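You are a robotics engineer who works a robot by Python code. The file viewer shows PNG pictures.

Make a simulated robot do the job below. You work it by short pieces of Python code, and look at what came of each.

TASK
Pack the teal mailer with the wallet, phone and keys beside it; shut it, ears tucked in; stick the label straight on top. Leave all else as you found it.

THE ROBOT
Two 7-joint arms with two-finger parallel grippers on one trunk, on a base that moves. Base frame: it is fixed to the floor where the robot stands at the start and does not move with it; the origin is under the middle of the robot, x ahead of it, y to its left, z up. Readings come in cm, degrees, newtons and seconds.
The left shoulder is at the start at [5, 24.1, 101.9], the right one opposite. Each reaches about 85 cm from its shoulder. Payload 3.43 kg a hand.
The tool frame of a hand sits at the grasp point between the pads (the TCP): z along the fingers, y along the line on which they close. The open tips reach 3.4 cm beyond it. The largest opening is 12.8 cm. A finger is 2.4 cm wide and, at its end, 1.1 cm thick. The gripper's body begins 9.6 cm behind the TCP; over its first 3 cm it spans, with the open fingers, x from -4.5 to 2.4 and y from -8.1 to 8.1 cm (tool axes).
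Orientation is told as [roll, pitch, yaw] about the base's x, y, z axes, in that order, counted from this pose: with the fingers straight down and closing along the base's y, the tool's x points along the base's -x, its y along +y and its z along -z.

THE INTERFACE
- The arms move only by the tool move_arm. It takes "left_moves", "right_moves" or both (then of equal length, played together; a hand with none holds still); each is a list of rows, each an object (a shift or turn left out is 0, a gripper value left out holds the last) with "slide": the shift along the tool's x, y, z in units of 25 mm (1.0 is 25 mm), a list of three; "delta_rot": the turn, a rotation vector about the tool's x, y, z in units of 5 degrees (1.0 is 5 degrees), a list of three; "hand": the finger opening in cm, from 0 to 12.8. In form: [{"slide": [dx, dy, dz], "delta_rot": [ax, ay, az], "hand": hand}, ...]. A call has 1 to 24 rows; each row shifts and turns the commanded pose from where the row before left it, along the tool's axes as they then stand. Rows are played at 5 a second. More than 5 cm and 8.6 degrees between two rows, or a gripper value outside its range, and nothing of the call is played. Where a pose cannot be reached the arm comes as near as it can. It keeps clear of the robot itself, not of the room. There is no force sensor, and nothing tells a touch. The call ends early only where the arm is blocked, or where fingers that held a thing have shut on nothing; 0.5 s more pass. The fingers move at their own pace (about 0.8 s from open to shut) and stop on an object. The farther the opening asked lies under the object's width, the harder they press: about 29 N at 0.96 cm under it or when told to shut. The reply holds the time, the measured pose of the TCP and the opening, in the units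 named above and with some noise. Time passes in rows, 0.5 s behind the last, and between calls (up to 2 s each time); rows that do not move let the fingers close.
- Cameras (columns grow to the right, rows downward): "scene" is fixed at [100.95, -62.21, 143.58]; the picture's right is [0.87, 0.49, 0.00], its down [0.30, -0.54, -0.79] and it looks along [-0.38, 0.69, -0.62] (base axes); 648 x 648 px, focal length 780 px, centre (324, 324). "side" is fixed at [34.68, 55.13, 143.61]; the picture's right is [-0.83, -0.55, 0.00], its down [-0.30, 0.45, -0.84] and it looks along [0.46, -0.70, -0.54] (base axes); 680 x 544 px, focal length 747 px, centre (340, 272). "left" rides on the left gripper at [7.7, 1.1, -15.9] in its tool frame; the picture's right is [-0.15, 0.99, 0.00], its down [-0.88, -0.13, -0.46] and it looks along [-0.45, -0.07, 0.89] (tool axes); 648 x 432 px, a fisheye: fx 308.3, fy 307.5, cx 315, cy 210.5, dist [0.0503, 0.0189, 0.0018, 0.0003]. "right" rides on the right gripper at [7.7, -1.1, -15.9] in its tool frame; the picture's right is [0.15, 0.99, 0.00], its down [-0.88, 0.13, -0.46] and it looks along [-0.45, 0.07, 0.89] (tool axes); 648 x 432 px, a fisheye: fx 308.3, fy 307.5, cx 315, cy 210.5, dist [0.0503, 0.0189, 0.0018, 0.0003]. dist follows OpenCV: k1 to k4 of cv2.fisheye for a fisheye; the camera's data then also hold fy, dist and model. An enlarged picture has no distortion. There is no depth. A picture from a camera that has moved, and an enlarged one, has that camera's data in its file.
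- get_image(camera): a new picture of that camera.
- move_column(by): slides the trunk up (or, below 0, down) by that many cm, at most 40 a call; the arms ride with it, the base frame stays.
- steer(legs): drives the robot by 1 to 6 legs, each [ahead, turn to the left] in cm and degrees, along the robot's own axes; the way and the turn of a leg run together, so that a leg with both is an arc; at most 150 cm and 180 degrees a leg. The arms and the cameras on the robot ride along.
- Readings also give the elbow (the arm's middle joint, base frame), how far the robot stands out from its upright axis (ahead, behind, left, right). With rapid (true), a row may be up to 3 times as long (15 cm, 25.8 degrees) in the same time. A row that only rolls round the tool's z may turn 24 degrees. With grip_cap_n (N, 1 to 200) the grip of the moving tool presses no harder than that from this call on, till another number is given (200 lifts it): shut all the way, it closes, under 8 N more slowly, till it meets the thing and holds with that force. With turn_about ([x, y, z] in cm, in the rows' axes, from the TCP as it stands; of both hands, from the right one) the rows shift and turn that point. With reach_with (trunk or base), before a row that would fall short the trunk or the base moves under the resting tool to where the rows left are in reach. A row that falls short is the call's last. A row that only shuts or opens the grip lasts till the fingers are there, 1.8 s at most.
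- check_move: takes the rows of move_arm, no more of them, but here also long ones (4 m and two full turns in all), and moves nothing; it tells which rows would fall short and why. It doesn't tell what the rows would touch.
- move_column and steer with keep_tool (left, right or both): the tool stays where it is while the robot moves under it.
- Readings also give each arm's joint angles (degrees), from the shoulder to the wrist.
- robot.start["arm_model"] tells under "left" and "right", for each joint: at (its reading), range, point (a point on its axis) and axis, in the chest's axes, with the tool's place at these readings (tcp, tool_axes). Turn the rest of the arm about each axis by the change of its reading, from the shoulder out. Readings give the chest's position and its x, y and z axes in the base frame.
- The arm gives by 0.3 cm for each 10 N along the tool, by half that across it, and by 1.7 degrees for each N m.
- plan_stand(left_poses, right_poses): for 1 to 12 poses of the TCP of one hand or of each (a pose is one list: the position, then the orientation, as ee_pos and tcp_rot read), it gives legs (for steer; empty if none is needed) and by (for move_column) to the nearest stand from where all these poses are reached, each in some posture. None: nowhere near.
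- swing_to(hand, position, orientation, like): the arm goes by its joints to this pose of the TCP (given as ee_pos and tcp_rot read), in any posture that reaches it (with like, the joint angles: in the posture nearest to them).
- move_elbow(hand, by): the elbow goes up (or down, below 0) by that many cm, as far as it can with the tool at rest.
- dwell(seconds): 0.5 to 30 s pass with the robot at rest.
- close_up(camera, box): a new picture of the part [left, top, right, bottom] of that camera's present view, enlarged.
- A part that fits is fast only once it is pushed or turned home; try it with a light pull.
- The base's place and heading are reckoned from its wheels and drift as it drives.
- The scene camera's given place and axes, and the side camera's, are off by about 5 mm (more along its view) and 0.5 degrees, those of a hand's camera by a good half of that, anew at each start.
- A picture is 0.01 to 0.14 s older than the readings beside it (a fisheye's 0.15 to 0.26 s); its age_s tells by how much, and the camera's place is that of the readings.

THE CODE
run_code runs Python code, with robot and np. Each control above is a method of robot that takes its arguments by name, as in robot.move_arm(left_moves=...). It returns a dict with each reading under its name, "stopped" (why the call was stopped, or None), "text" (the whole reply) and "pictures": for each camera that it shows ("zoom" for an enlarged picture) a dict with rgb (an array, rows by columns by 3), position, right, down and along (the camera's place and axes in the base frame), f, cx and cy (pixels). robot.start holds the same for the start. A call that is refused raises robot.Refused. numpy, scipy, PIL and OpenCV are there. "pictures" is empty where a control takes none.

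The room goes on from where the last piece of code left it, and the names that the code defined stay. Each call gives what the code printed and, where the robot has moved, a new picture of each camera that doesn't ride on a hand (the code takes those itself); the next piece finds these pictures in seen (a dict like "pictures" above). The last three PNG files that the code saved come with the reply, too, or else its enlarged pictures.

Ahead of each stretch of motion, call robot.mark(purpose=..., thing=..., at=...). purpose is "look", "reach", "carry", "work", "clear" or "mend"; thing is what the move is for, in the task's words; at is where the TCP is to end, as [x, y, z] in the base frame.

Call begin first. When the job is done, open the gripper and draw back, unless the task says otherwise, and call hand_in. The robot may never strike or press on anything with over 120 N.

Request:
begin()

```text
The code runs in /workdir/runs/start0.
t: 0.0
left_ee_pos: [41.9, 13.91, 103.54]
left_tcp_rot: [-0.1, -0.1, 0.1]
left_gripper_width: 12.82
left_joint angles: [113.8, 30.4, -75.3, 90.7, 113.0, -115.2, 68.3]
left_elbow: [30.14, 38.22, 113.67]
right_ee_pos: [47.62, -17.77, 105.49]
right_tcp_rot: [0.2, -0.6, -0.2]
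right_gripper_width: 12.8
right_joint angles: [118.5, 29.7, -83.1, 75.3, 110.2, -115.2, 51.8]
right_elbow: [29.56, -37.89, 115.52]
trunk travel left (down, up): [-19.0, 21.1]
robot x, y, heading: [-0.08, 0.37, -0.2]
stands out: [52.3, 28.0, 45.0, 44.4]
chest position: [-0.04, 0.03, 101.9]
chest axes: [[1.0, 0.0, 0.0], [0.0, 1.0, 0.0], [0.0, 0.0, 1.0]]
at 0 s; pictures: scene, side
```

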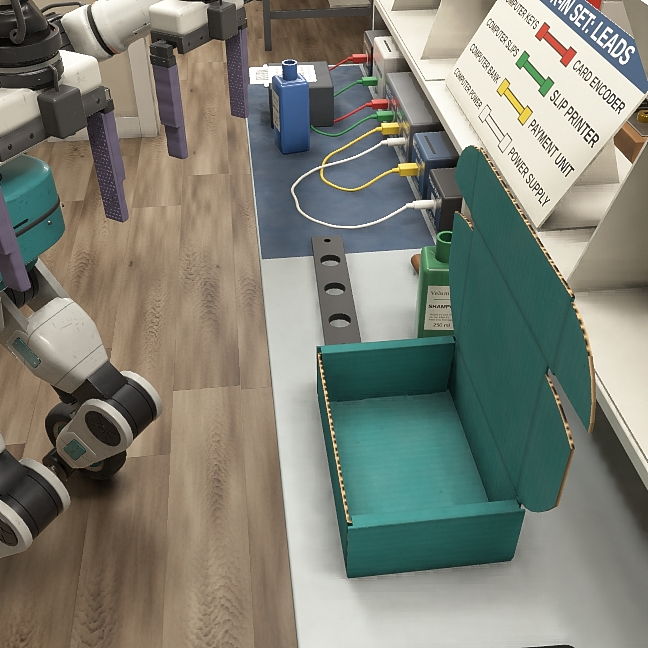

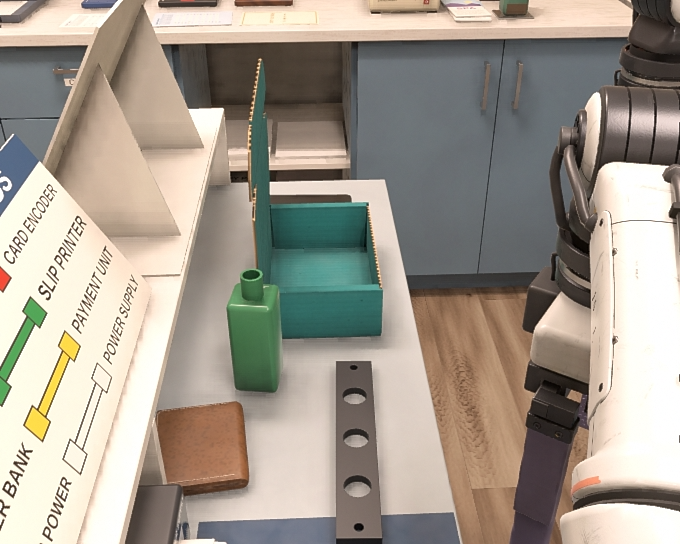

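```python
from PIL import Image
print(robot.start.keys())
print(robot.start['text'])
def save(p,name): Image.fromarray(p['rgb']).save(name)
for c in ['left','right']:
    r=robot.get_image(camera=c); p=r['pictures'][c]; save(p,c+'.png')
    print({k:v for k,v in p.items() if k!='rgb'})
print(robot.start['arm_model'])
for c in ['scene','side']:
    print({k:v for k,v in robot.start['pictures'][c].items() if k!='rgb'})
```

```text
dict_keys(['stopped', 'text', 't', 'left_ee_pos', 'left_tcp_rot', 'left_gripper_width', 'left_joint angles', 'left_elbow', 'right_ee_pos', 'right_tcp_rot', 'right_gripper_width', 'right_joint angles', 'right_elbow', 'trunk travel left (down, up)', 'robot x, y, heading', 'stands out', 'chest position', 'chest axes', 'pictures', 'arm_model'])
t: 0.0
left_ee_pos: [41.9, 13.91, 103.54]
left_tcp_rot: [-0.1, -0.1, 0.1]
left_gripper_width: 12.82
left_joint angles: [113.8, 30.4, -75.3, 90.7, 113.0, -115.2, 68.3]
left_elbow: [30.14, 38.22, 113.67]
right_ee_pos: [47.62, -17.77, 105.49]
right_tcp_rot: [0.2, -0.6, -0.2]
right_gripper_width: 12.8
right_joint angles: [118.5, 29.7, -83.1, 75.3, 110.2, -115.2, 51.8]
right_elbow: [29.56, -37.89, 115.52]
trunk travel left (down, up): [-19.0, 21.1]
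robot x, y, heading: [-0.08, 0.37, -0.2]
stands out: [52.3, 28.0, 45.0, 44.4]
chest position: [-0.04, 0.03, 101.9]
chest axes: [[1.0, 0.0, 0.0], [0.0, 1.0, 0.0], [0.0, 0.0, 1.0]]
{'position': array([ 34.27,  14.97, 119.32]), 'right': array([ 0.1455,  0.9894, -0.0017]), 'down': array([ 0.8805, -0.1287,  0.4561]), 'along': array([ 0.451 , -0.0678, -0.89  ]), 'f': 308.3, 'cx': 315.0, 'cy': 210.5, 'fy': 307.5, 'dist': array([0.0503, 0.0189, 0.0018, 0.0003]), 'model': 'fisheye', 'age_s': 0.189}
{'position': array([ 39.83, -18.94, 121.13]), 'right': array([-0.1447,  0.9895,  0.0049]), 'down': array([0.8766, 0.1259, 0.4645]), 'along': array([ 0.459 ,  0.0715, -0.8855]), 'f': 308.3, 'cx': 315.0, 'cy': 210.5, 'fy': 307.5, 'dist': array([0.0503, 0.0189, 0.0018, 0.0003]), 'model': 'fisheye', 'age_s': 0.229}
{'left': {'at': [113.81, 30.42, -75.3, 90.7, 113.0, -115.17, 68.31], 'range': [[-66.0, 170.0], [-23.0, 147.0], [-147.0, 147.0], [2.0, 144.0], [-164.0, 164.0], [-115.0, 115.0], [-172.0, 172.0]], 'point': [[5.0, 17.68, 0.0], [5.0, 24.12, 0.0], [12.34, 28.82, 3.24], [30.15, 38.14, 11.65], [34.96, 31.07, 16.45], [41.81, 13.93, 25.13], [41.81, 13.93, 19.63]], 'axis': [[0.0, -1.0, 0.0], [-0.4038, 0.0, 0.9149], [-0.7889, -0.5064, -0.3482], [0.5081, -0.2188, -0.833], [-0.3359, 0.8402, -0.4256], [-0.9285, -0.3712, 0.0001], [0.0, 0.0004, 1.0]], 'slides': [False, False, False, False, False, False, False], 'tcp': [41.81, 13.92, 1.53], 'tool_axes': [[-1.0, -0.0018, 0.0], [-0.0018, 1.0, -0.0004], [0.0, -0.0004, -1.0]]}, 'right': {'at': [118.49, 29.73, -83.14, 75.29, 110.17, -115.17, 51.83], 'range': [[-66.0, 170.0], [-23.0, 147.0], [-147.0, 147.0], [2.0, 144.0], [-164.0, 164.0], [-115.0, 115.0], [-172.0, 172.0]], 'point': [[5.0, -17.67, 0.0], [5.0, -24.11, 0.0], [12.1, -28.73, 3.85], [29.41,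 -37.77, 13.52], [36.05, -32.37, 18.31], [47.42, -17.93, 27.16], [47.47, -17.9, 21.66]], 'axis': [[0.0, -1.0, 0.0], [0.477, 0.0, -0.8789], [0.7632, -0.496, 0.4142], [-0.5256, -0.1037, 0.8444], [0.5574, 0.7079, 0.4338], [0.7845, -0.6201, 0.0039], [0.0089, 0.005, -0.9999]], 'slides': [False, False, False, False, False, False, False], 'tcp': [47.63, -17.81, 3.56], 'tool_axes': [[-1.0, 0.0026, -0.0089], [0.0026, 1.0, 0.0051], [0.0089, 0.005, -0.9999]]}}
{'position': array([100.95, -62.21, 143.58]), 'right': array([0.8727, 0.4882, 0.    ]), 'down': array([ 0.302 , -0.5398, -0.7858]), 'along': array([-0.3836,  0.6857, -0.6185]), 'f': 780.2, 'cx': 324.0, 'cy': 324.0, 'age_s': 0.02}
{'position': array([ 34.68,  55.13, 143.61]), 'right': array([-0.8339, -0.5519,  0.    ]), 'down': array([-0.2994,  0.4523, -0.8401]), 'along': array([ 0.4637, -0.7006, -0.5424]), 'f': 747.3, 'cx': 340.0, 'cy': 272.0, 'age_s': 0.045}
at 0 s; pictures: left.png, right.png
```

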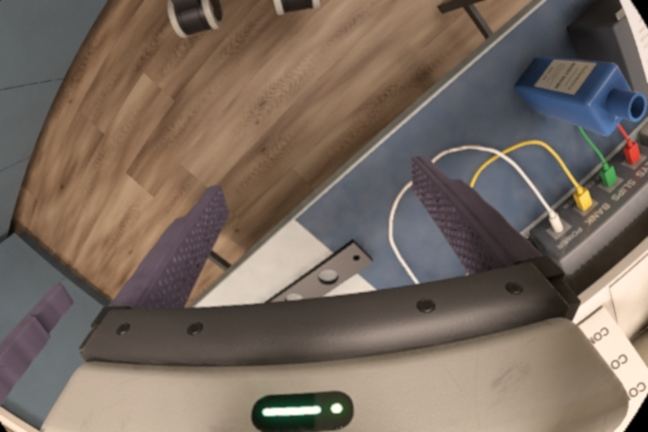

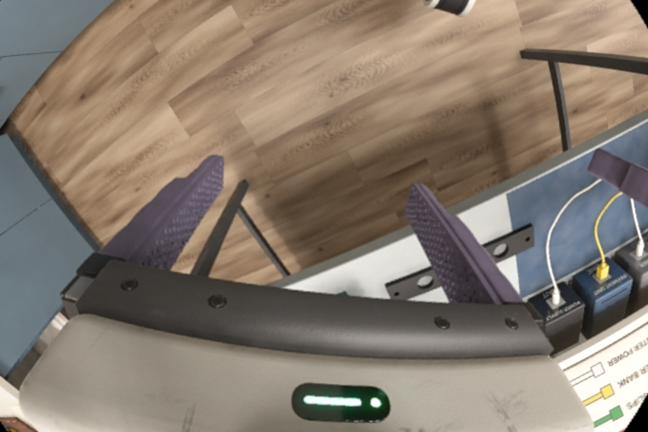

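```python
import cv2
from scipy.spatial.transform import Rotation as Rot
def zoom(cam,box,name):
    r=robot.close_up(camera=cam,box=box); p=r['pictures']['zoom']; save(p,name); return p
z1=zoom('side',[200,140,420,360],'z1.png')
z2=zoom('scene',[220,20,420,220],'z2.png')
z3=zoom('scene',[300,330,618,648],'z3.png')
print(z1['rgb'].shape,{k:v for k,v in z1.items() if k!='rgb'})
```

```text
(544, 680, 3) {'position': array([ 34.68,  55.13, 143.61]), 'right': array([-0.8339, -0.5519,  0.    ]), 'down': array([-0.2994,  0.4523, -0.8401]), 'along': array([ 0.4637, -0.7006, -0.5424]), 'f': 1847.9, 'cx': 414.2, 'cy': 326.4, 'age_s': 0.045}
at 0 s; pictures: z1.png, z2.png, z3.png
```

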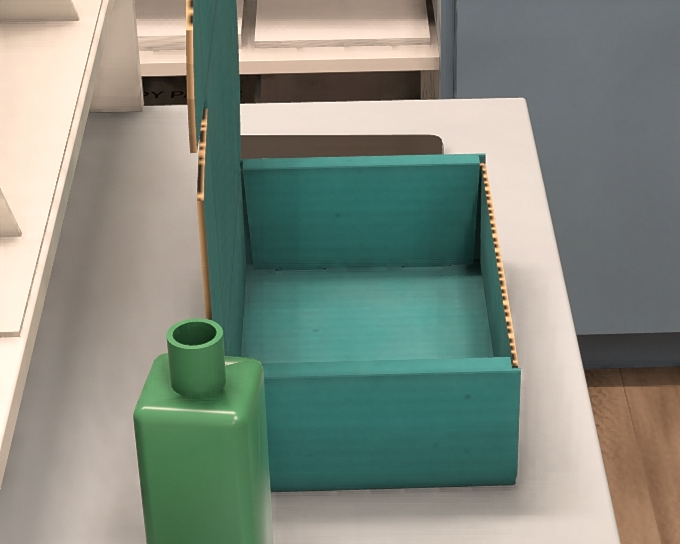

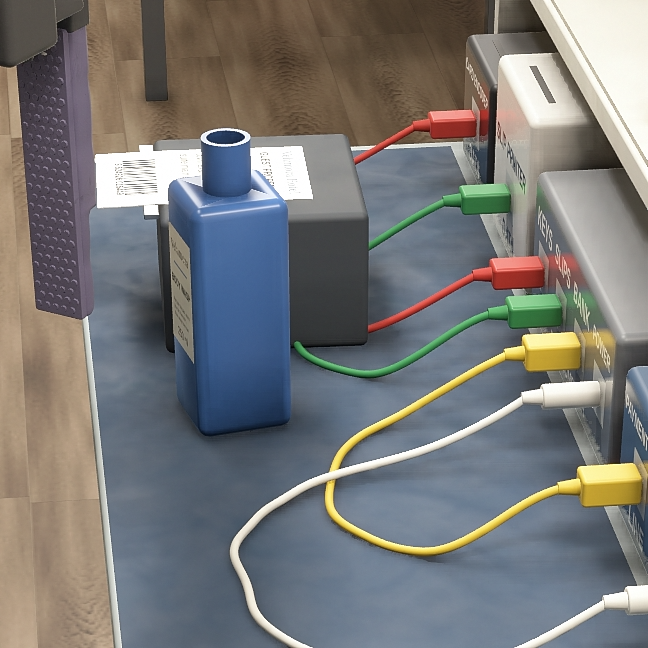

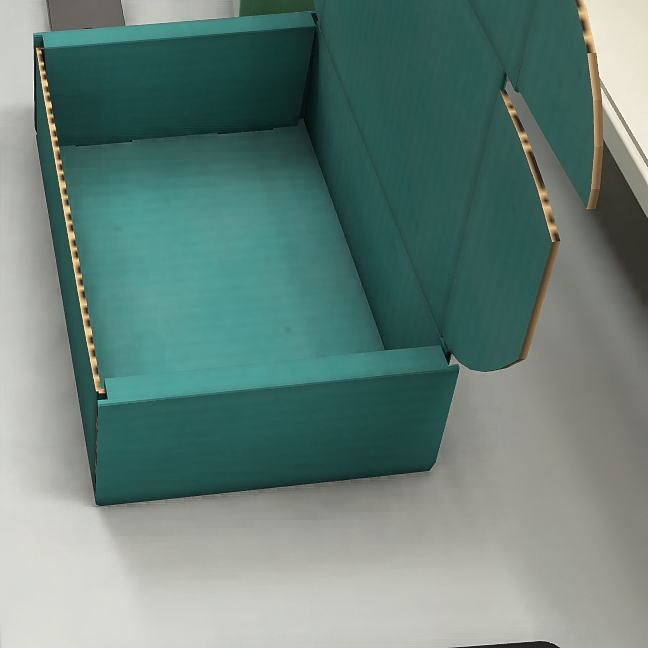

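```python
def ray(p,u,v):
    if p.get('model')=='fisheye':
        K=np.array([[p['f'],0,p['cx']],[0,p['fy'],p['cy']],[0,0,1.]])
        x,y=cv2.fisheye.undistortPoints(np.array([[[u,v]]],float),K,np.array(p['dist'],float))[0,0]
    else:
        x,y=(u-p['cx'])/p['f'],(v-p['cy'])/p.get('fy',p['f'])
    d=np.array(p['along'])+x*np.array(p['right'])+y*np.array(p['down'])
    return np.array(p['position'],float),d/np.linalg.norm(d)
def onz(p,u,v,z):
    o,d=ray(p,u,v); return o+d*(z-o[2])/d[2]
def tri(*obs):
    A=np.zeros((3,3));b=np.zeros(3);rs=[]
    for p,u,v in obs:
        o,d=ray(p,u,v);M=np.eye(3)-np.outer(d,d);A+=M;b+=M@o;rs.append((o,M))
    X=np.linalg.solve(A,b)
    return X,[round(float(np.linalg.norm(M@(X-o))),2) for o,M in rs]
def proj(p,X):
    d=np.array(X,float)-p['position'];c=np.array([d@p['right'],d@p['down'],d@p['along']])
    if p.get('model')=='fisheye':
        r=np.hypot(c[0],c[1]);th=np.arctan2(r,c[2]);k=p['dist']
        td=th*(1+k[0]*th**2+k[1]*th**4+k[2]*th**6+k[3]*th**8)
        return np.array([p['cx']+p['f']*td*c[0]/r,p['cy']+p['fy']*td*c[1]/r])
    return np.array([p['cx']+p['f']*c[0]/c[2],p['cy']+p.get('fy',p['f'])*c[1]/c[2]])
np.set_printoptions(precision=2,suppress=True)
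S0=robot.start['pictures']['scene'];D0=robot.start['pictures']['side']
print('hole1',tri((S0,327,240.5),(D0,358.5,527)))
print('hole2',tri((S0,330.5,260),(D0,357,486)))
print('hole4',tri((S0,340,320),(D0,354,396)))
print('box corner near-left top',tri((z3,36,35),(z1,519,370)))
print('box corner near-right top',tri((z3,98,403),(z1,485,156)))
z4=zoom('side',[130,330,400,544],'z1.png')
z5=zoom('scene',[380,180,520,320],'z2.png')
z6=zoom('scene',[235,45,345,155],'z3.png')
```

```text
hole1 (array([57.62, 16.78, 87.08]), [0.35, 0.35])
hole2 (array([60.32, 12.83, 87.07]), [0.33, 0.33])
hole4 (array([67.44,  2.23, 87.05]), [0.33, 0.33])
box corner near-left top (array([71.19, -9.75, 93.14]), [0.28, 0.28])
box corner near-right top (array([ 84.22, -27.8 ,  93.19]), [0.31, 0.31])
at 0 s; pictures: z1.png, z2.png, z3.png
```

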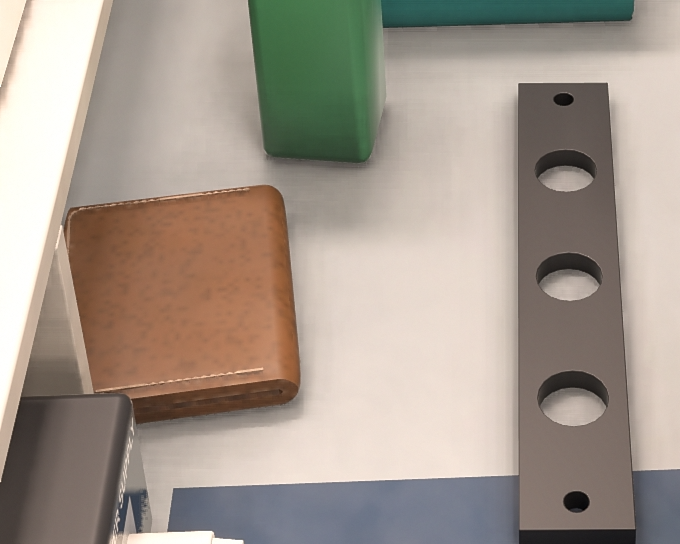

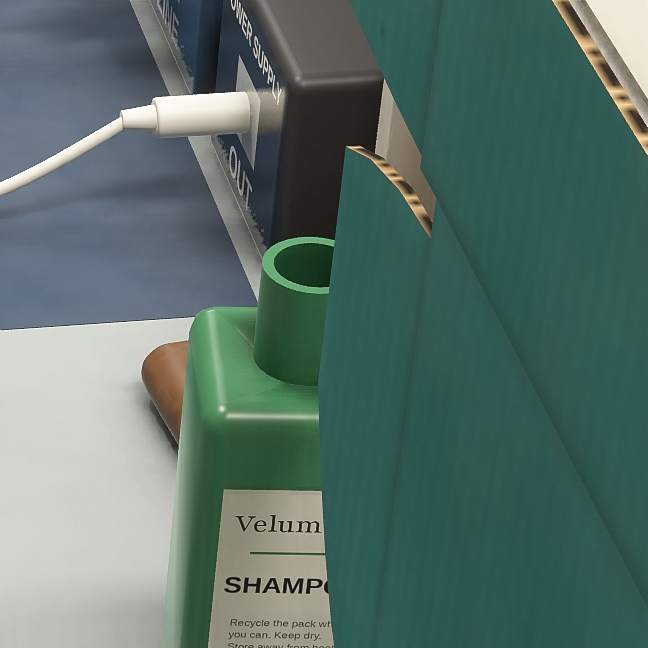

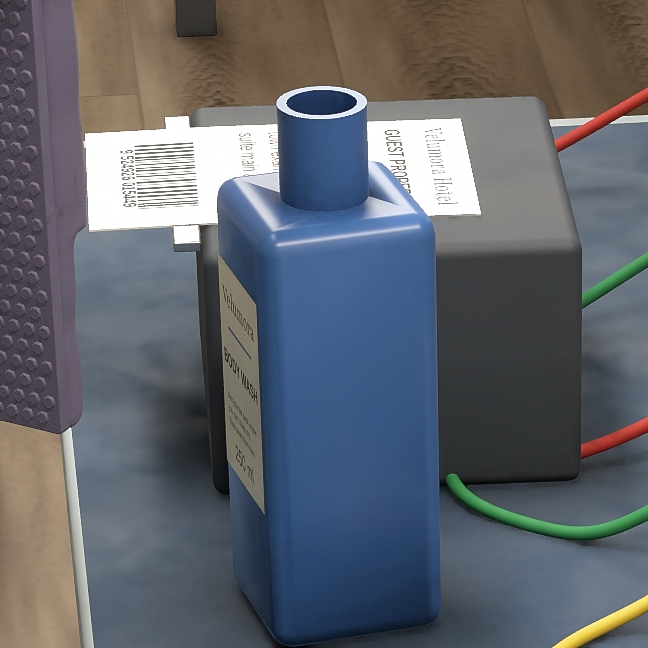

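```python
print('mat corner',tri((S0,262,258.5),(D0,455,513)))
print('box floor corner?',)
for z in [85.5,86]:
    print(z,'edge',onz(S0,298,648,z),onz(S0,261,258,z),onz(S0,247,117,z),'| side',onz(D0,386,180,z),onz(D0,455,513,z))
    print(' box bottom', onz(z3,97,505,z),onz(z3,433,469,z),onz(z1,516,484,z))
def ortho(p,z,O,ea,eb,ar,br,s=10):
    # picture: columns = -eb direction (right), rows = -ea
    A=np.arange(ar[1],ar[0],-1/s);B=np.arange(br[1],br[0],-1/s)
    BB,AA=np.meshgrid(B,A)
    X=O[None,None,:]+AA[...,None]*ea+BB[...,None]*eb;X[...,2]=z
    d=X-p['position'];x=d@p['right'];y=d@p['down'];w=d@p['along']
    if p.get('model')=='fisheye':
        r=np.hypot(x,y)+1e-9;th=np.arctan2(r,w);k=p['dist']
        td=th*(1+k[0]*th**2+k[1]*th**4+k[2]*th**6+k[3]*th**8)
        u=p['cx']+p['f']*td*x/r;v=p['cy']+p['fy']*td*y/r
    else:
        u=p['cx']+p['f']*x/w;v=p['cy']+p.get('fy',p['f'])*y/w
    return cv2.remap(p['rgb'],u.astype(np.float32),v.astype(np.float32),cv2.INTER_CUBIC)
```

```text
mat corner (array([51.4 ,  9.82, 86.14]), [0.19, 0.19])
box floor corner?
85.5 edge [ 83.29 -34.84  85.5 ] [50.49 10.59 85.5 ] [23.06 48.38 85.5 ] | side [ 94.15 -49.48  85.5 ] [51.74  9.43 85.5 ]
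 box bottom [ 83.74 -27.34  85.5 ] [ 95.43 -18.79  85.5 ] [ 71.8 -10.4  85.5]
86 edge [ 83.44 -35.07  86.  ] [50.92  9.96 86.  ] [23.73 47.43 86.  ] | side [ 93.64 -48.58  86.  ] [51.6   9.82 86.  ]
 box bottom [ 83.89 -27.64  86.  ] [ 95.48 -19.16  86.  ] [71.48 -9.83 86.  ]
at 0 s; pictures: none, as the robot has not moved
```

```python
TH=np.radians(35.8);ea=np.array([np.cos(TH),np.sin(TH),0]);eb=np.array([-np.sin(TH),np.cos(TH),0]);ez=np.array([0,0,1.])
RT=np.stack([ea,eb,ez],1)
def T(X): return RT.T@np.array(X,float)
def W(x): return RT@np.array(x,float)
def grid(im,ar,br,s,step=10):
    im=im.copy()
    for a in range(int(np.ceil(ar[0]/step)*step),int(ar[1])+1,step):
        v=int(round((ar[1]-a)*s));cv2.line(im,(0,v),(12,v),(255,255,0),1);cv2.putText(im,str(a),(14,v+4),0,0.4,(255,60,0),1)
    for b in range(int(np.ceil(br[0]/step)*step),int(br[1])+1,step):
        u=int(round((br[1]-b)*s));cv2.line(im,(u,0),(u,12),(255,255,0),1);cv2.putText(im,str(b),(u-10,24),0,0.4,(255,60,0),1)
    return im
ar=(35,100);br=(-105,35)
im=np.vstack([grid(ortho(p,86,np.zeros(3),ea,eb,ar,br,7),ar,br,7) for p in (S0,D0)])
Image.fromarray(im).save('z1.png')
z7=zoom('side',[180,90,400,266],'z2.png')
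z8=zoom('scene',[448,300,648,648],'z3.png')
```

```text
at 0 s; pictures: z1.png, z2.png, z3.png
```

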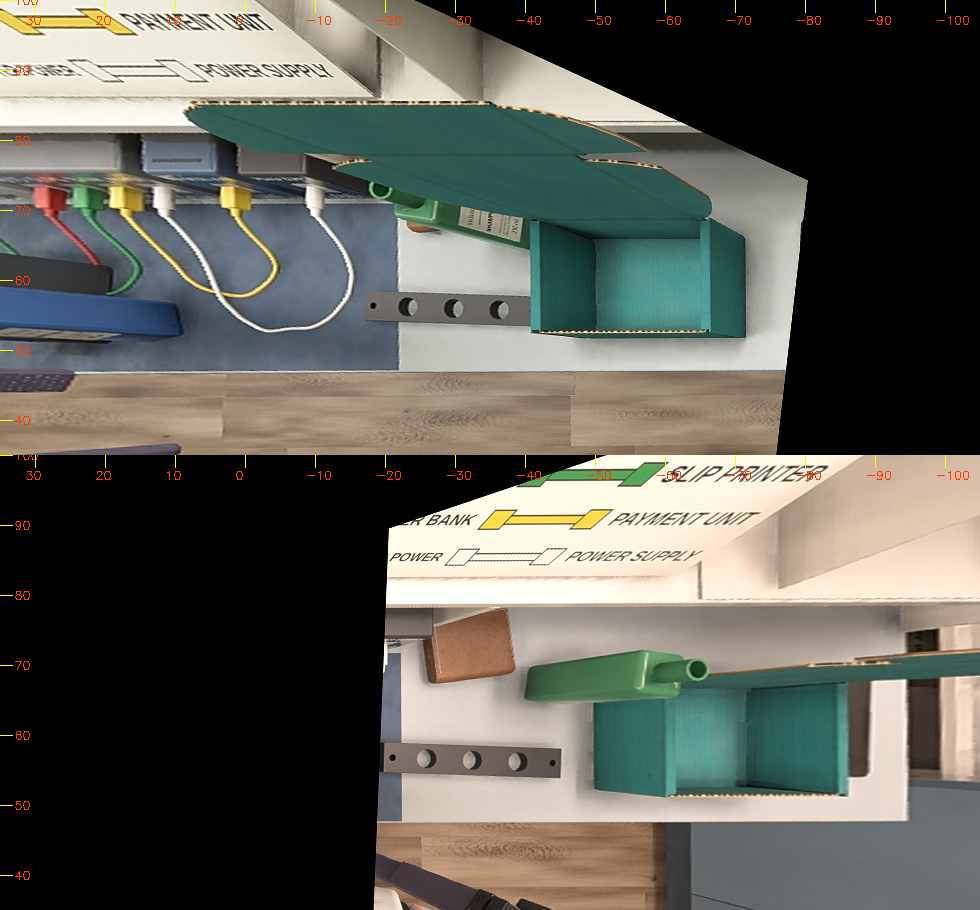

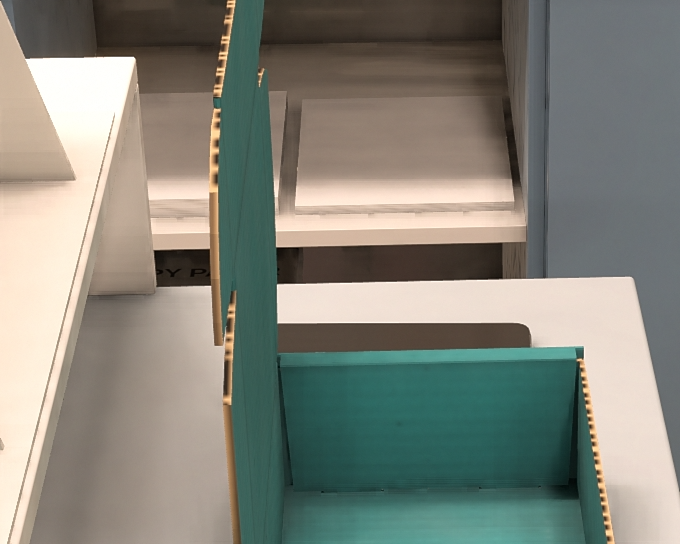

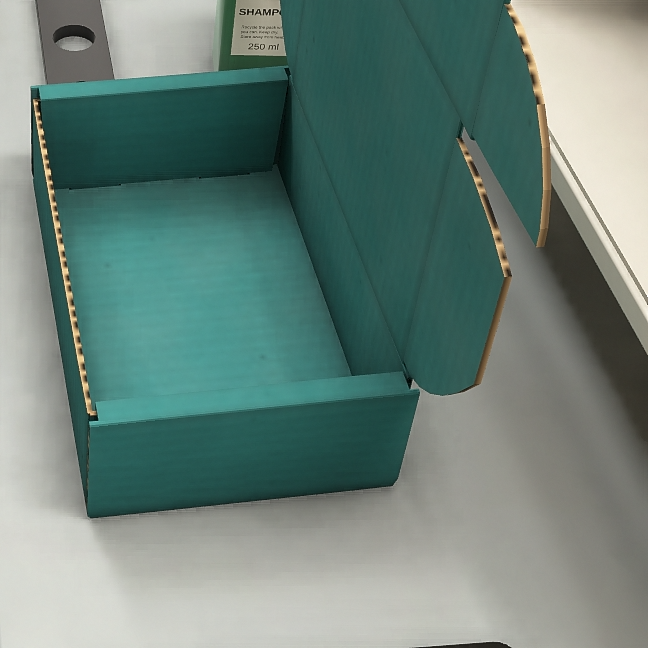

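```python
za=zoom('scene',[420,130,620,330],'z1.png')
zb=zoom('scene',[440,270,648,530],'z2.png')
zc=zoom('side',[180,50,340,290],'z3.png')
```

```text
at 0 s; pictures: z1.png, z2.png, z3.png
```

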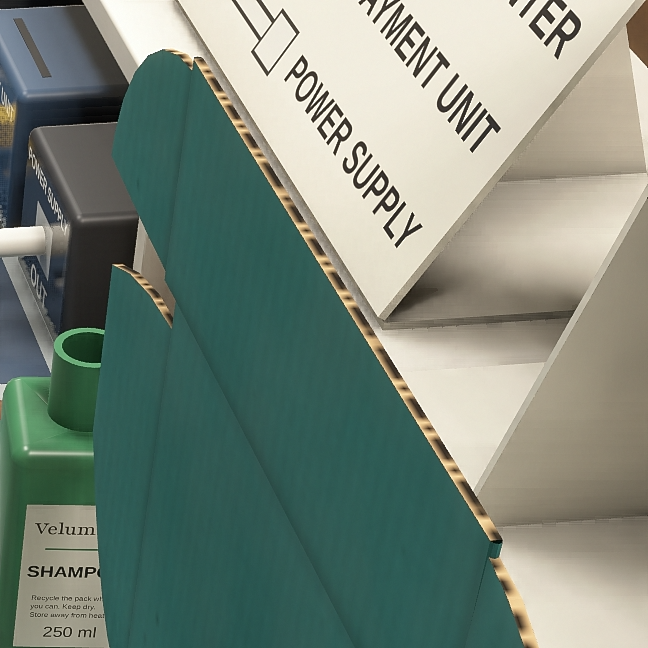

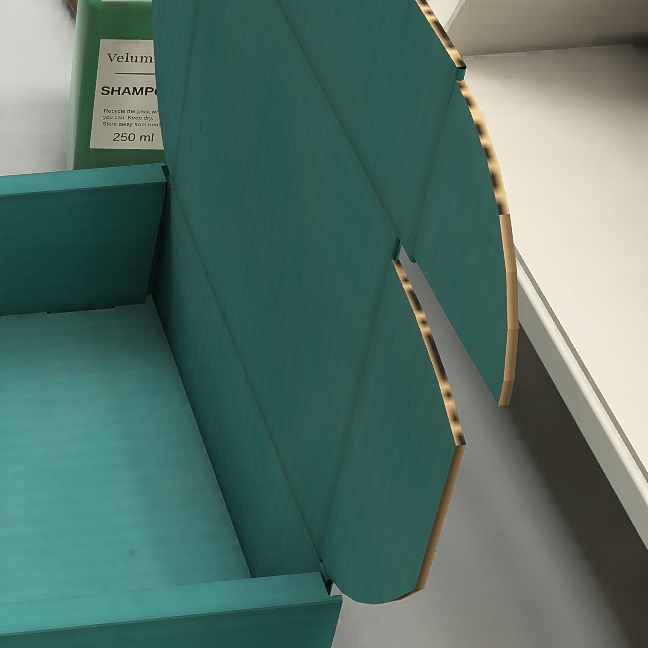

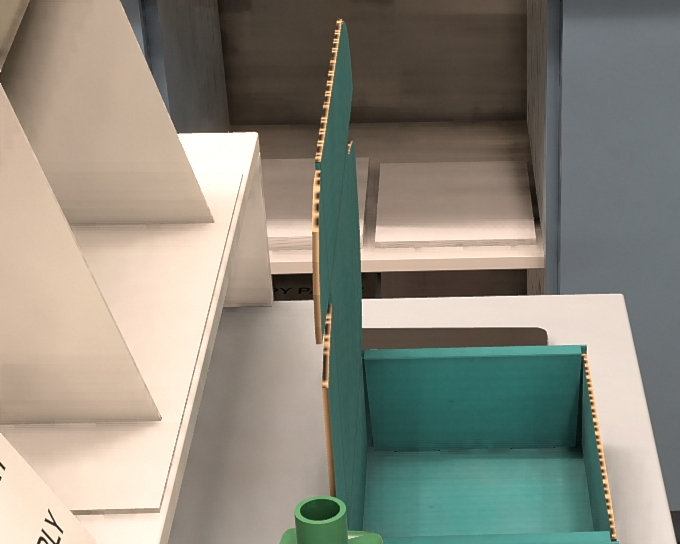

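```python
zd=zoom('scene',[305,490,400,585],'z1.png')
ze=zoom('scene',[295,330,380,415],'z2.png')
zf=zoom('side',[330,260,430,345],'z3.png')
```

```text
at 0 s; pictures: z1.png, z2.png, z3.png
```

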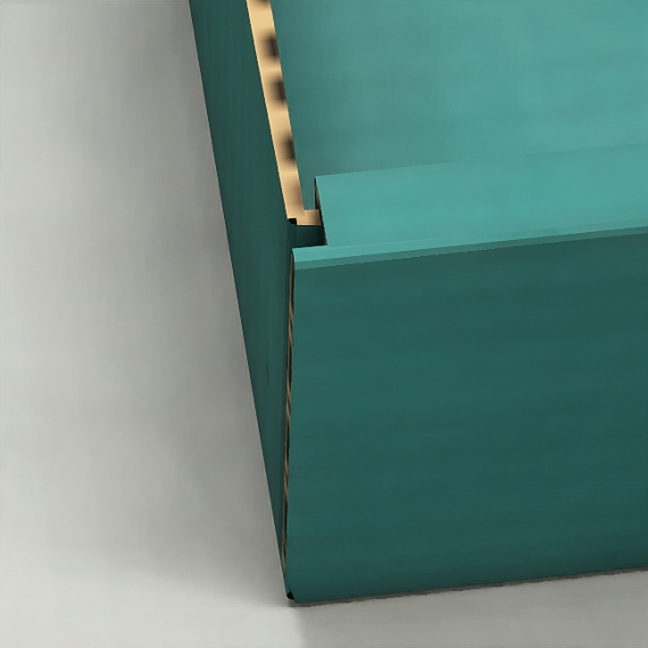

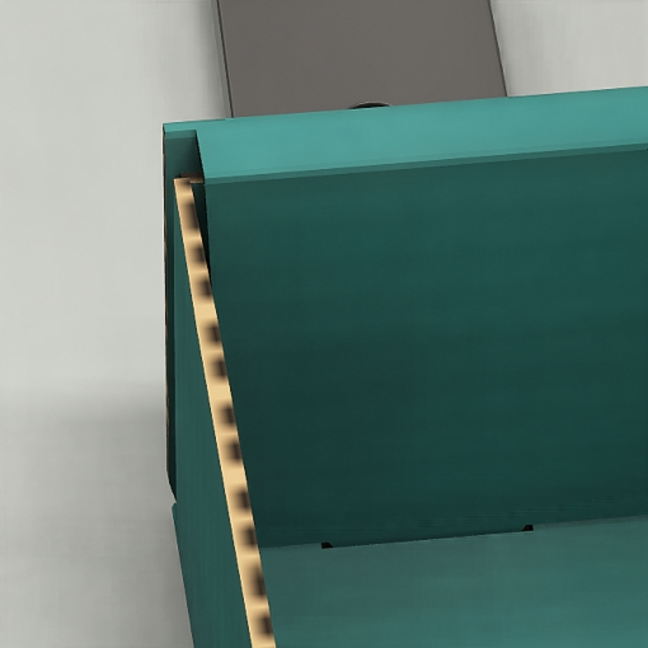

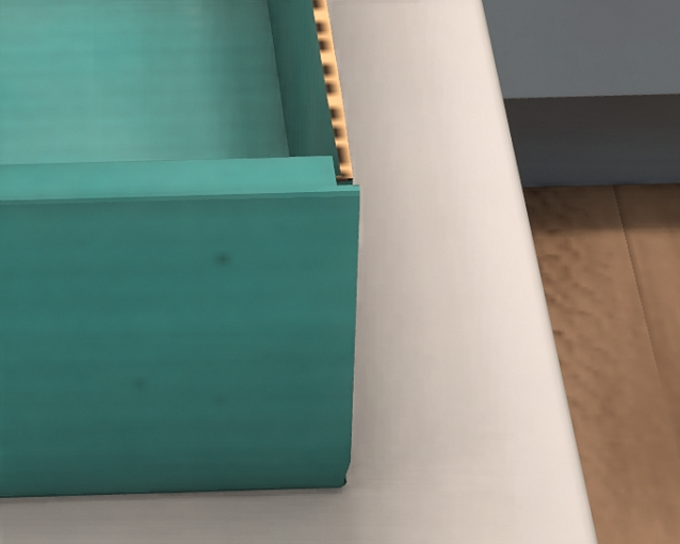

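```python
def TT(*o):
    X,e=tri(*o);return T(X),e
print('flap top R',TT((za,497,541),(zc,340,20)))
print('flap top L',TT((za,197,58),(zc,318,161)))
print('wing L top corner',TT((za,117,265),(zc,325,388)))
print('corner FL top',TT((ze,163,124),(zf,359,193)))
print('corner FR top',TT((zd,295,262),(z7,583,347)))
print('corner FL inner',TT((ze,204,177),(zf,332,156)))
print('corner BR top',TT((zb,341,597),(z7,277,354)))
def onplane(p,u,v,P0,n):
    o,d=ray(p,u,v);o=T(o);d=T(d);return o+d*((np.array(P0)-o)@n)/(d@n)
for nm,p,u,v in [('FR outer',zd,295,262),('FR outer in',zd,293,248),('FR frontwall end',zd,288,219),('FR inner',zd,315,177),('FRtop start',zd,327,245),('FL outer',ze,163,124),('FL fw end',ze,174,178),('FL inner',ze,204,177),('BR outer',zb,341,597),('BR inner',zb,320,573),('BL inner',zb,165,181),('BL outer',zb,163,164)]:
    print(nm,T(onz(p,u,v,93.15)))
for nm,p,u,v in [('FR bottom',zd,293,603),('BR bottom',z3,433,469),('FL bottom',zf,345,487),('floor BL',z3,304,123)]:
    print(nm,T(onz(p,u,v,86)))
```

```text
flap top R (array([ 66.38, -71.36, 114.31]), [0.49, 0.49])
flap top L (array([ 66.31, -49.79, 114.38]), [0.49, 0.49])
wing L top corner (array([ 66.32, -44.9 , 105.26]), [0.43, 0.43])
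corner FL top (array([ 51.95, -49.42,  93.15]), [0.3, 0.3])
corner FR top (array([ 52.04, -71.93,  93.26]), [0.31, 0.31])
corner FL inner (array([ 52.36, -50.61,  93.2 ]), [0.3, 0.3])
corner BR top (array([ 66.37, -71.66,  93.25]), [0.31, 0.31])
FR outer [ 51.74 -71.83  93.15]
FR outer in [ 51.75 -71.63  93.15]
FR frontwall end [ 51.75 -71.22  93.15]
FR inner [ 52.14 -70.66  93.15]
FRtop start [ 52.14 -71.63  93.15]
FL outer [ 51.64 -49.38  93.15]
FL fw end [ 51.67 -50.5   93.15]
FL inner [ 52.06 -50.52  93.15]
BR outer [ 66.08 -71.63  93.15]
BR inner [ 65.7  -70.61  93.15]
BL inner [ 65.59 -50.41  93.15]
BL outer [ 65.78 -49.33  93.15]
FR bottom [ 51.9  -71.55  86.  ]
BR bottom [ 66.23 -71.39  86.  ]
FL bottom [ 52.28 -49.72  86.  ]
floor BL [ 65.93 -49.86  86.  ]
at 0 s; pictures: none, as the robot has not moved
```

```python
def rect(p,O,e1,e2,r1,r2,s=20):
    # table coords; columns along e1, rows along -e2
    A=np.arange(r1[0],r1[1],1/s);B=np.arange(r2[1],r2[0],-1/s)
    AA,BB=np.meshgrid(A,B)
    X=(np.array(O,float)+AA[...,None]*np.array(e1,float)+BB[...,None]*np.array(e2,float))@RT.T
    d=X-p['position'];x=d@p['right'];y=d@p['down'];w=d@p['along']
    if p.get('model')=='fisheye':
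        r=np.hypot(x,y)+1e-9;th=np.arctan2(r,w);k=p['dist']
        td=th*(1+k[0]*th**2+k[1]*th**4+k[2]*th**6+k[3]*th**8)
        u=p['cx']+p['f']*td*x/r;v=p['cy']+p['fy']*td*y/r
    else:
        u=p['cx']+p['f']*x/w;v=p['cy']+p.get('fy',p['f'])*y/w
    im=cv2.remap(p['rgb'],u.astype(np.float32),v.astype(np.float32),cv2.INTER_CUBIC)
    st=1 if s>=25 else (2 if s>=14 else 5)
    for a in range(int(np.ceil(r1[0]/st)*st),int(r1[1])+1,st):
        uu=int(round((a-r1[0])*s));cv2.line(im,(uu,0),(uu,8),(255,255,0),1);cv2.putText(im,str(a),(uu-8,20),0,0.33,(255,60,0),1)
        for b in range(int(np.ceil(r2[0]/st)*st),int(r2[1])+1,st):
            vv=int(round((r2[1]-b)*s));cv2.circle(im,(uu,vv),1,(255,255,0),-1)
    for b in range(int(np.ceil(r2[0]/st)*st),int(r2[1])+1,st):
        vv=int(round((r2[1]-b)*s));cv2.putText(im,str(b),(2,vv+4),0,0.33,(255,60,0),1)
    return im
zg=zoom('scene',[260,135,648,523],'tmp.png')
im=rect(zg,[65.9,-60.5,0],[0.012,-1,0],[0,0,1],(-19,19),(85,117),28)
im=np.clip(im.astype(float)*1.6,0,255).astype(np.uint8)
Image.fromarray(im).save('z1.png')
import os;os.remove('tmp.png')
print('cams',T(S0['position']),T(D0['position']))
print('disp bottom',T(onz(z6,216,494,86)),T(onz(z6,580,481,86)))
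print('blue bottle bottom',T(onz(z6,276,646,86)),T(onz(z6,440,626,86)),T(onz(z6,231,580,86)))
P=T(onz(z6,580,481,86))
print('disp top',onplane(z6,582,245,P,np.array([0,1,0])))
zt=onplane(z6,582,245,P,np.array([0,1,0]))[2]
for u,v in [(86,133),(89,231),(481,214),(460,119),(543,97),(173,226),(165,117)]: print(T(onz(z6,u,v,zt+0.1)))
print('shelf support', T(onz(z7,156,293,86)))
P=T(onz(z7,156,293,86)); print('shelf top corner',onplane(z7,136,58,P,np.array([0,1,0])))
print('wallet',[T(onz(z4,u,v,87.8)) for u,v in [(68,208),(283,184),(298,378),(95,393)]])
print('green bottom',[T(onz(z4,u,v,86)) for u,v in [(265,156),(371,163),(385,113)]], TT((z1,195,334),(z5,315,265)))
print('phone',[T(onz(z7,u,v,86.8)) for u,v in [(531,323),(278,324)]],[T(onz(z3,u,v,86.8)) for u,v in [(545,642),(455,647)]])
print('cabinet',T(onz(D0,410,288,0)),T(onz(D0,525,285,0)))
```

```text
cams [  45.49 -109.51  143.58] [ 60.38  24.43 143.61]
disp bottom [51.09 19.03 86.  ] [61.94 18.7  86.  ]
blue bottle bottom [52.13  8.77 86.  ] [56.81  9.49 86.  ] [51.15 13.13 86.  ]
disp top [61.94 18.7  93.23]
[48.07 29.06 93.33]
[47.84 21.15 93.33]
[59.28 21.16 93.33]
[59.47 28.94 93.33]
[62.21 30.54 93.33]
[50.28 21.25 93.33]
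[50.52 30.15 93.33]
shelf support [ 74.66 -93.36  86.  ]
shelf top corner [ 74.62 -93.36  99.76]
wallet [array([ 77.56, -35.43,  87.8 ]), array([ 68.54, -36.55,  87.8 ]), array([ 67.21, -25.68,  87.8 ]), array([ 74.87, -25.25,  87.8 ])]
green bottom [array([ 69.75, -40.4 ,  86.  ]), array([ 64.93, -39.74,  86.  ]), array([ 64.38, -43.16,  86.  ])] (array([ 66.69, -41.92, 100.46]), [0.4, 0.4])
phone [array([ 53.92, -87.25,  86.8 ]), array([ 67.57, -87.68,  86.8 ])] [array([ 67.84, -79.85,  86.8 ]), array([ 64.39, -79.65,  86.8 ])]
cabinet [  27.87 -186.77    0.  ] [ -12.   -187.01    0.  ]
at 0 s; pictures: z1.png
```

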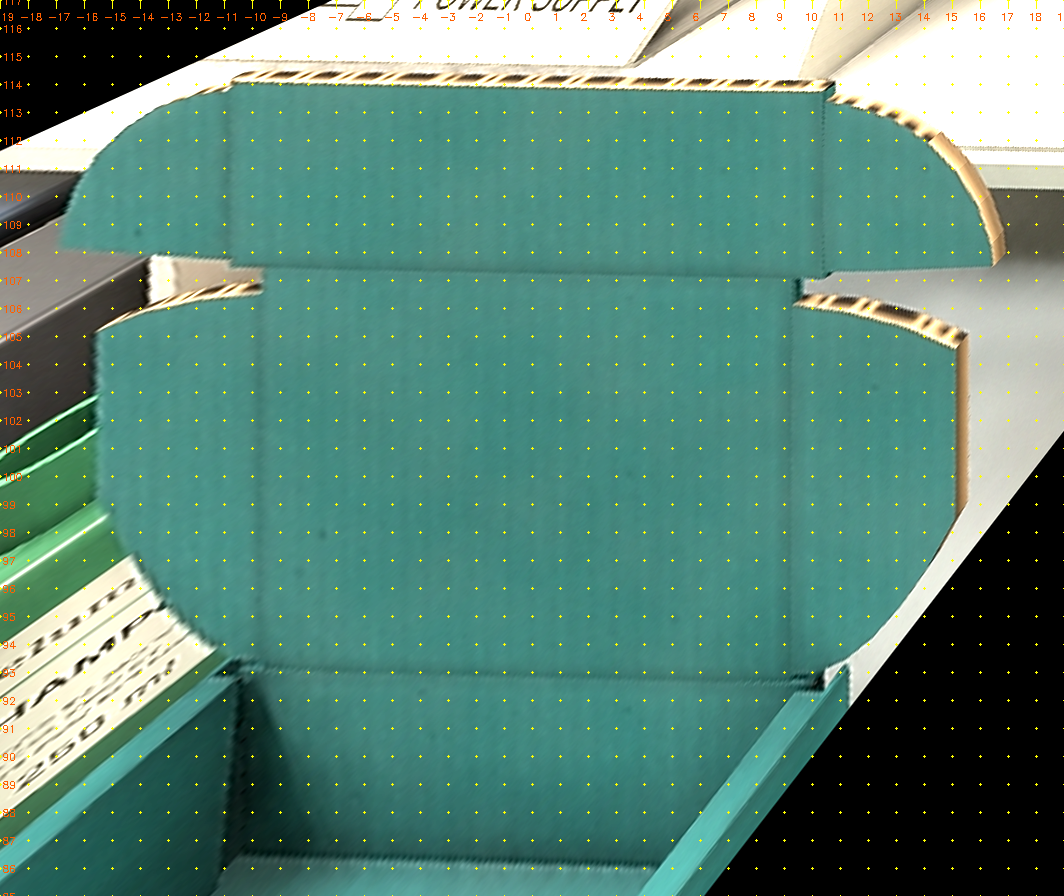

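```python
L0=robot.get_image(camera='left')['pictures']['left'];R0=robot.get_image(camera='right')['pictures']['right']
print('feet',T(onz(R0,523,53,3)),T(onz(R0,245,182,3)),T(onz(L0,440,8,3)))
print('wheel',onz(S0,90,478,0),onz(S0,140,430,30))
AM=robot.start['arm_model']
from scipy.optimize import least_squares
def fk(h,q):
    m=AM[h];R=np.eye(3);t=np.zeros(3);pts=[]
    for i in range(7):
        ax=np.array(m['axis'][i]);p=np.array(m['point'][i])
        pts.append(R@p+t)
        Ri=Rot.from_rotvec(ax/np.linalg.norm(ax)*np.radians(q[i]-m['at'][i])).as_matrix()
        t=R@(p-Ri@p)+t;R=R@Ri
    return R@np.array(m['tcp'])+t,R@np.array(m['tool_axes']).T,pts
def ik(h,P,Rm,chest,q0=None,w=0.02):
    m=AM[h];rg=np.array(m['range']);q0=np.clip(np.array(m['at'] if q0 is None else q0,float),rg[:,0]+1,rg[:,1]-1)
    def f(q):
        p,R,_=fk(h,q)
        return np.r_[p-(np.array(P)-chest),20*Rot.from_matrix(R@Rm.T).as_rotvec(),w*np.radians(q-q0)]
    s=least_squares(f,q0,bounds=(rg[:,0],rg[:,1]))
    return s.x,np.linalg.norm(s.fun[:6]),fk(h,s.x)[2][3]+chest
RD=np.diag([-1.,1,-1])
def Rz(d): return Rot.from_euler('z',d,degrees=True).as_matrix()
def Ry(d): return Rot.from_euler('y',d,degrees=True).as_matrix()
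def Rx(d): return Rot.from_euler('x',d,degrees=True).as_matrix()
def ori(yaw=0,fwd=0,side=0,roll=0):
    # table frame: fingers down, tipped forward by fwd, tipped left by side, then yawed; roll about own z
    return Rz(yaw)@Ry(-fwd)@Rx(side)@RD@Rz(roll)
tests=[('left','wallet',[70,-31,89.5],ori(7,15)),('left','wallet in',[58,-60.6,90],ori(0,15)),
('right','phone',[61,-83.5,89.5],ori(0,0)),('right','phone in',[58,-60.6,92],ori(90,0)),('right','phone in-',[58,-60.6,92],ori(-90,0)),
('left','wing0',[66.2,-47,106],ori(90,0)),('left','wing1',[63,-53,106],ori(220,0)),('left','wing0b',[66.2,-47,106],ori(-90,0)),('left','wing1b',[63,-53,106],ori(40,0)),
('right','wing0b',[66.2,-74,106],ori(90,0)),('right','wing1b',[63,-68,106],ori(-40,0)),
('left','ear h',[46,-50,91],ori(0,90)),('right','ear h',[46,-71,91],ori(0,90)),
('left','label',[46.3,25,93.4],ori(0,90,0,90)),('left','label-',[46.3,25,93.4],ori(0,90,0,-90)),('left','label put',[52,-60.6,96],ori(0,75,0,90)),('left','label put-',[52,-60.6,96],ori(0,75,0,-90))]
for st in [(10,-52,118),(10,-52,105)]:
    print(st)
    for h,n,P,Rm in tests:
        q,e,el=ik(h,P,Rm,np.array(st,float));print(' ',h,n,np.round(q),round(e,2),np.round(el))
```

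```text
feet [51.42 41.4   3.  ] [ 50.88 -86.49   3.  ] [51.47 40.35  3.  ]
wheel [-7.76 18.1   0.  ] [15.07 15.66 30.  ]
(10, -52, 118)
  left wallet [ 87.  34. -95.  80.  76. -74.  55.] 0.0 [ 42. -12. 116.]
  left wallet in [ 89.  -3. -98.  79.  75. -80.  84.] 0.0 [ 46. -31. 117.]
  right phone [ 90.  52. -99.  87.  90. -81.  36.] 0.0 [ 36. -99. 118.]
  right phone in [ 91.  24. -95.  91.  91. -85. -24.] 0.0 [ 44. -87. 118.]
  right phone in- [ 92.  24. -96.  91.  91. -84. 156.] 0.0 [ 44. -87. 119.]
  left wing0 [103.   7. -91.  55. 100. -98. 139.] 0.0 [ 45. -26. 125.]
  left wing1 [ 101.    1.  -84.   57.   96. -101.  -83.] 0.0 [ 45. -29. 124.]
  left wing0b [ 101.    7.  -86.   55.   96. -100.  -41.] 0.0 [ 45. -26. 124.]
  left wing1b [103.   1. -88.  58. 100. -98.  97.] 0.0 [ 45. -29. 125.]
  right wing0b [ 102.   32.  -89.   69.   97. -101.  -52.] 0.0 [ 42. -91. 124.]
  right wing1b [105.  29. -92.  78. 102. -98.  89.] 0.0 [ 42. -89. 125.]
  left ear h [  40.   13. -113.  116.  -57. -115.   93.] 0.0 [ 34. -22.  94.]
  right ear h [  56.   42. -136.  132.  -60. -115.  113.] 0.0 [ 34. -96. 103.]
  left label [  38.   83. -118.   39.   85.   80.  -45.] 0.0 [ 18.   3. 113.]
  left label- [  39.   83. -119.   39.   86.   80.  135.] 0.0 [ 18.   3. 113.]
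  left label put [  98.  -23. -125.  108.   34. -109.   51.] 0.0 [ 43. -42. 121.]
  left label put- [  47.   -4.  -93.  108.  -30. -111.  172.] 0.0 [ 37. -32.  97.]
(10, -52, 105)
  left wallet [ 98.  34. -90.  79.  84. -87.  52.] 0.0 [ 41. -12. 109.]
  left wallet in [102.  -3. -90.  78.  87. -89.  81.] 0.0 [ 45. -31. 111.]
  right phone [102.  51. -93.  86.  97. -97.  35.] 0.0 [ 36. -99. 109.]
  right phone in [100.  23. -85.  87.  99. -99. -25.] 0.0 [ 44. -87. 110.]
  right phone in- [109.  23. -97.  87. 107. -91. 153.] 0.0 [ 43. -86. 114.]
  left wing0 [ 115.   -4.  -88.   30.  103. -112.  127.] 0.0 [ 43. -32. 118.]
  left wing1 [ 114.   -8.  -81.   34.  100. -113.  -94.] 0.0 [ 43. -34. 118.]
  left wing0b [ 114.   -4.  -84.   30.   99. -113.  -53.] 0.0 [ 43. -32. 118.]
  left wing1b [ 116.   -8.  -85.   34.  104. -111.   86.] 0.0 [ 42. -34. 118.]
  right wing0b [ 114.   23.  -86.   51.   99. -114.  -59.] 0.0 [ 42. -86. 117.]
  right wing1b [ 117.   22.  -89.   61.  108. -111.   83.] 0.0 [ 41. -86. 118.]
  left ear h [ 124.  -23. -126.  139.   50. -115.  167.] 2.94 [ 39. -41. 120.]
  right ear h [  1.  48. -67. 144. -79. -79.  83.] 4.04 [ 16. -98.  83.]
  left label [ 170.  129. -111.   61.  111.  -69. -163.] 0.0 [13. -3. 87.]
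  left label- [ 162.  127. -114.   61.  121.  -64.   14.] 0.0 [10. -2. 88.]
  left label put [ 126.  -19. -111.  116.   54. -100.   48.] 0.0 [ 39. -40. 121.]
  left label put- [  44.  -14.  -74.  116.  -37. -115.  144.] 0.0 [ 36. -37.  84.]
at 0 s; pictures: none, as the robot has not moved
```

```python
robot.mark(purpose='reach',thing='teal mailer and the things beside it',at=list(map(float,W([50,-41,120.5]))))
r=robot.move_column(by=17);print(r['stopped'])
r=robot.steer(legs=[[15,-54.2],[40.7,0],[2.2,90]]);print(r['text'])
def pic(c):
    r=robot.get_image(camera=c);p=r['pictures'][c];p['cam']=c;return p
L1=pic('left');R1=pic('right');save(L1,'left.png');save(R1,'right.png')
last=r
```

```text
None
t: 11.5
left_ee_pos: [64.41, -3.47, 120.46]
left_tcp_rot: [0.0, 0.0, 37.5]
left_gripper_width: 12.82
left_joint angles: [113.6, 30.4, -75.1, 90.7, 112.9, -115.3, 68.3]
left_elbow: [40.5, 8.63, 130.44]
right_ee_pos: [88.46, -25.11, 122.46]
right_tcp_rot: [0.4, -0.5, 37.3]
right_gripper_width: 12.8
right_joint angles: [118.2, 29.7, -82.8, 75.3, 109.9, -115.3, 51.9]
right_elbow: [86.37, -51.91, 132.69]
trunk travel left (down, up): [-36.1, 4.0]
robot x, y, heading: [40.14, -39.99, 37.5]
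stands out: [52.3, 28.0, 44.9, 44.4]
chest position: [39.74, -40.11, 118.89]
chest axes: [[0.7929, 0.6093, -0.0001], [-0.6093, 0.7929, 0.0002], [0.0002, -0.0001, 1.0]]
at 12 s; pictures: scene, side, left.png, right.png
```

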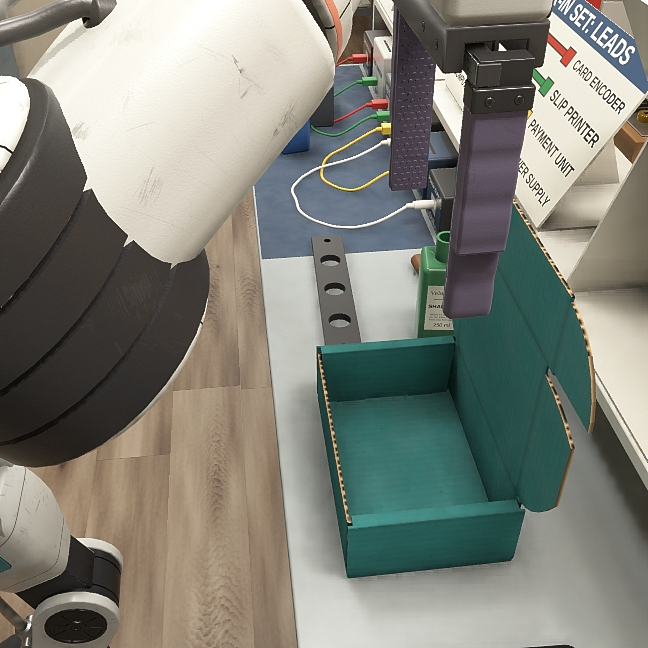

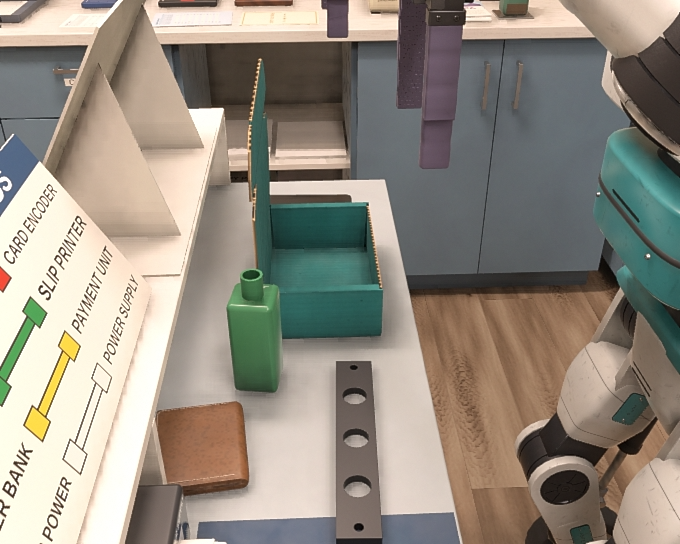

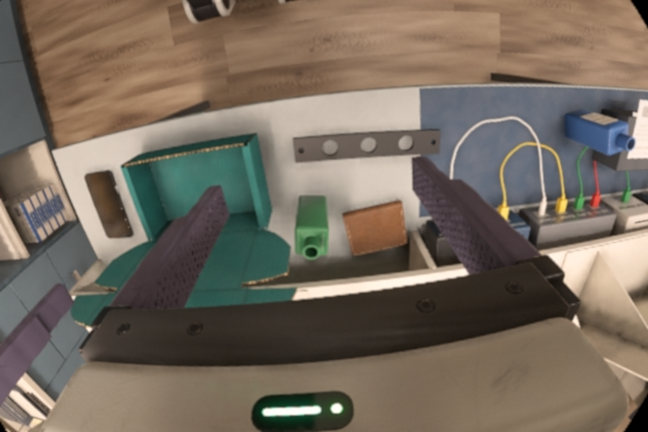

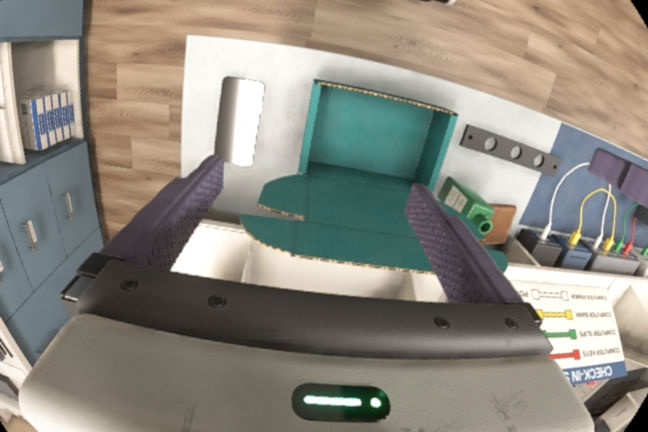

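```python
zl1=zoom('left',[240,170,450,310],'z1.png')
zr1=zoom('right',[160,30,460,270],'z2.png')
zl2=zoom('left',[420,70,648,260],'z3.png')
```

```text
at 12 s; pictures: z1.png, z2.png, z3.png
```

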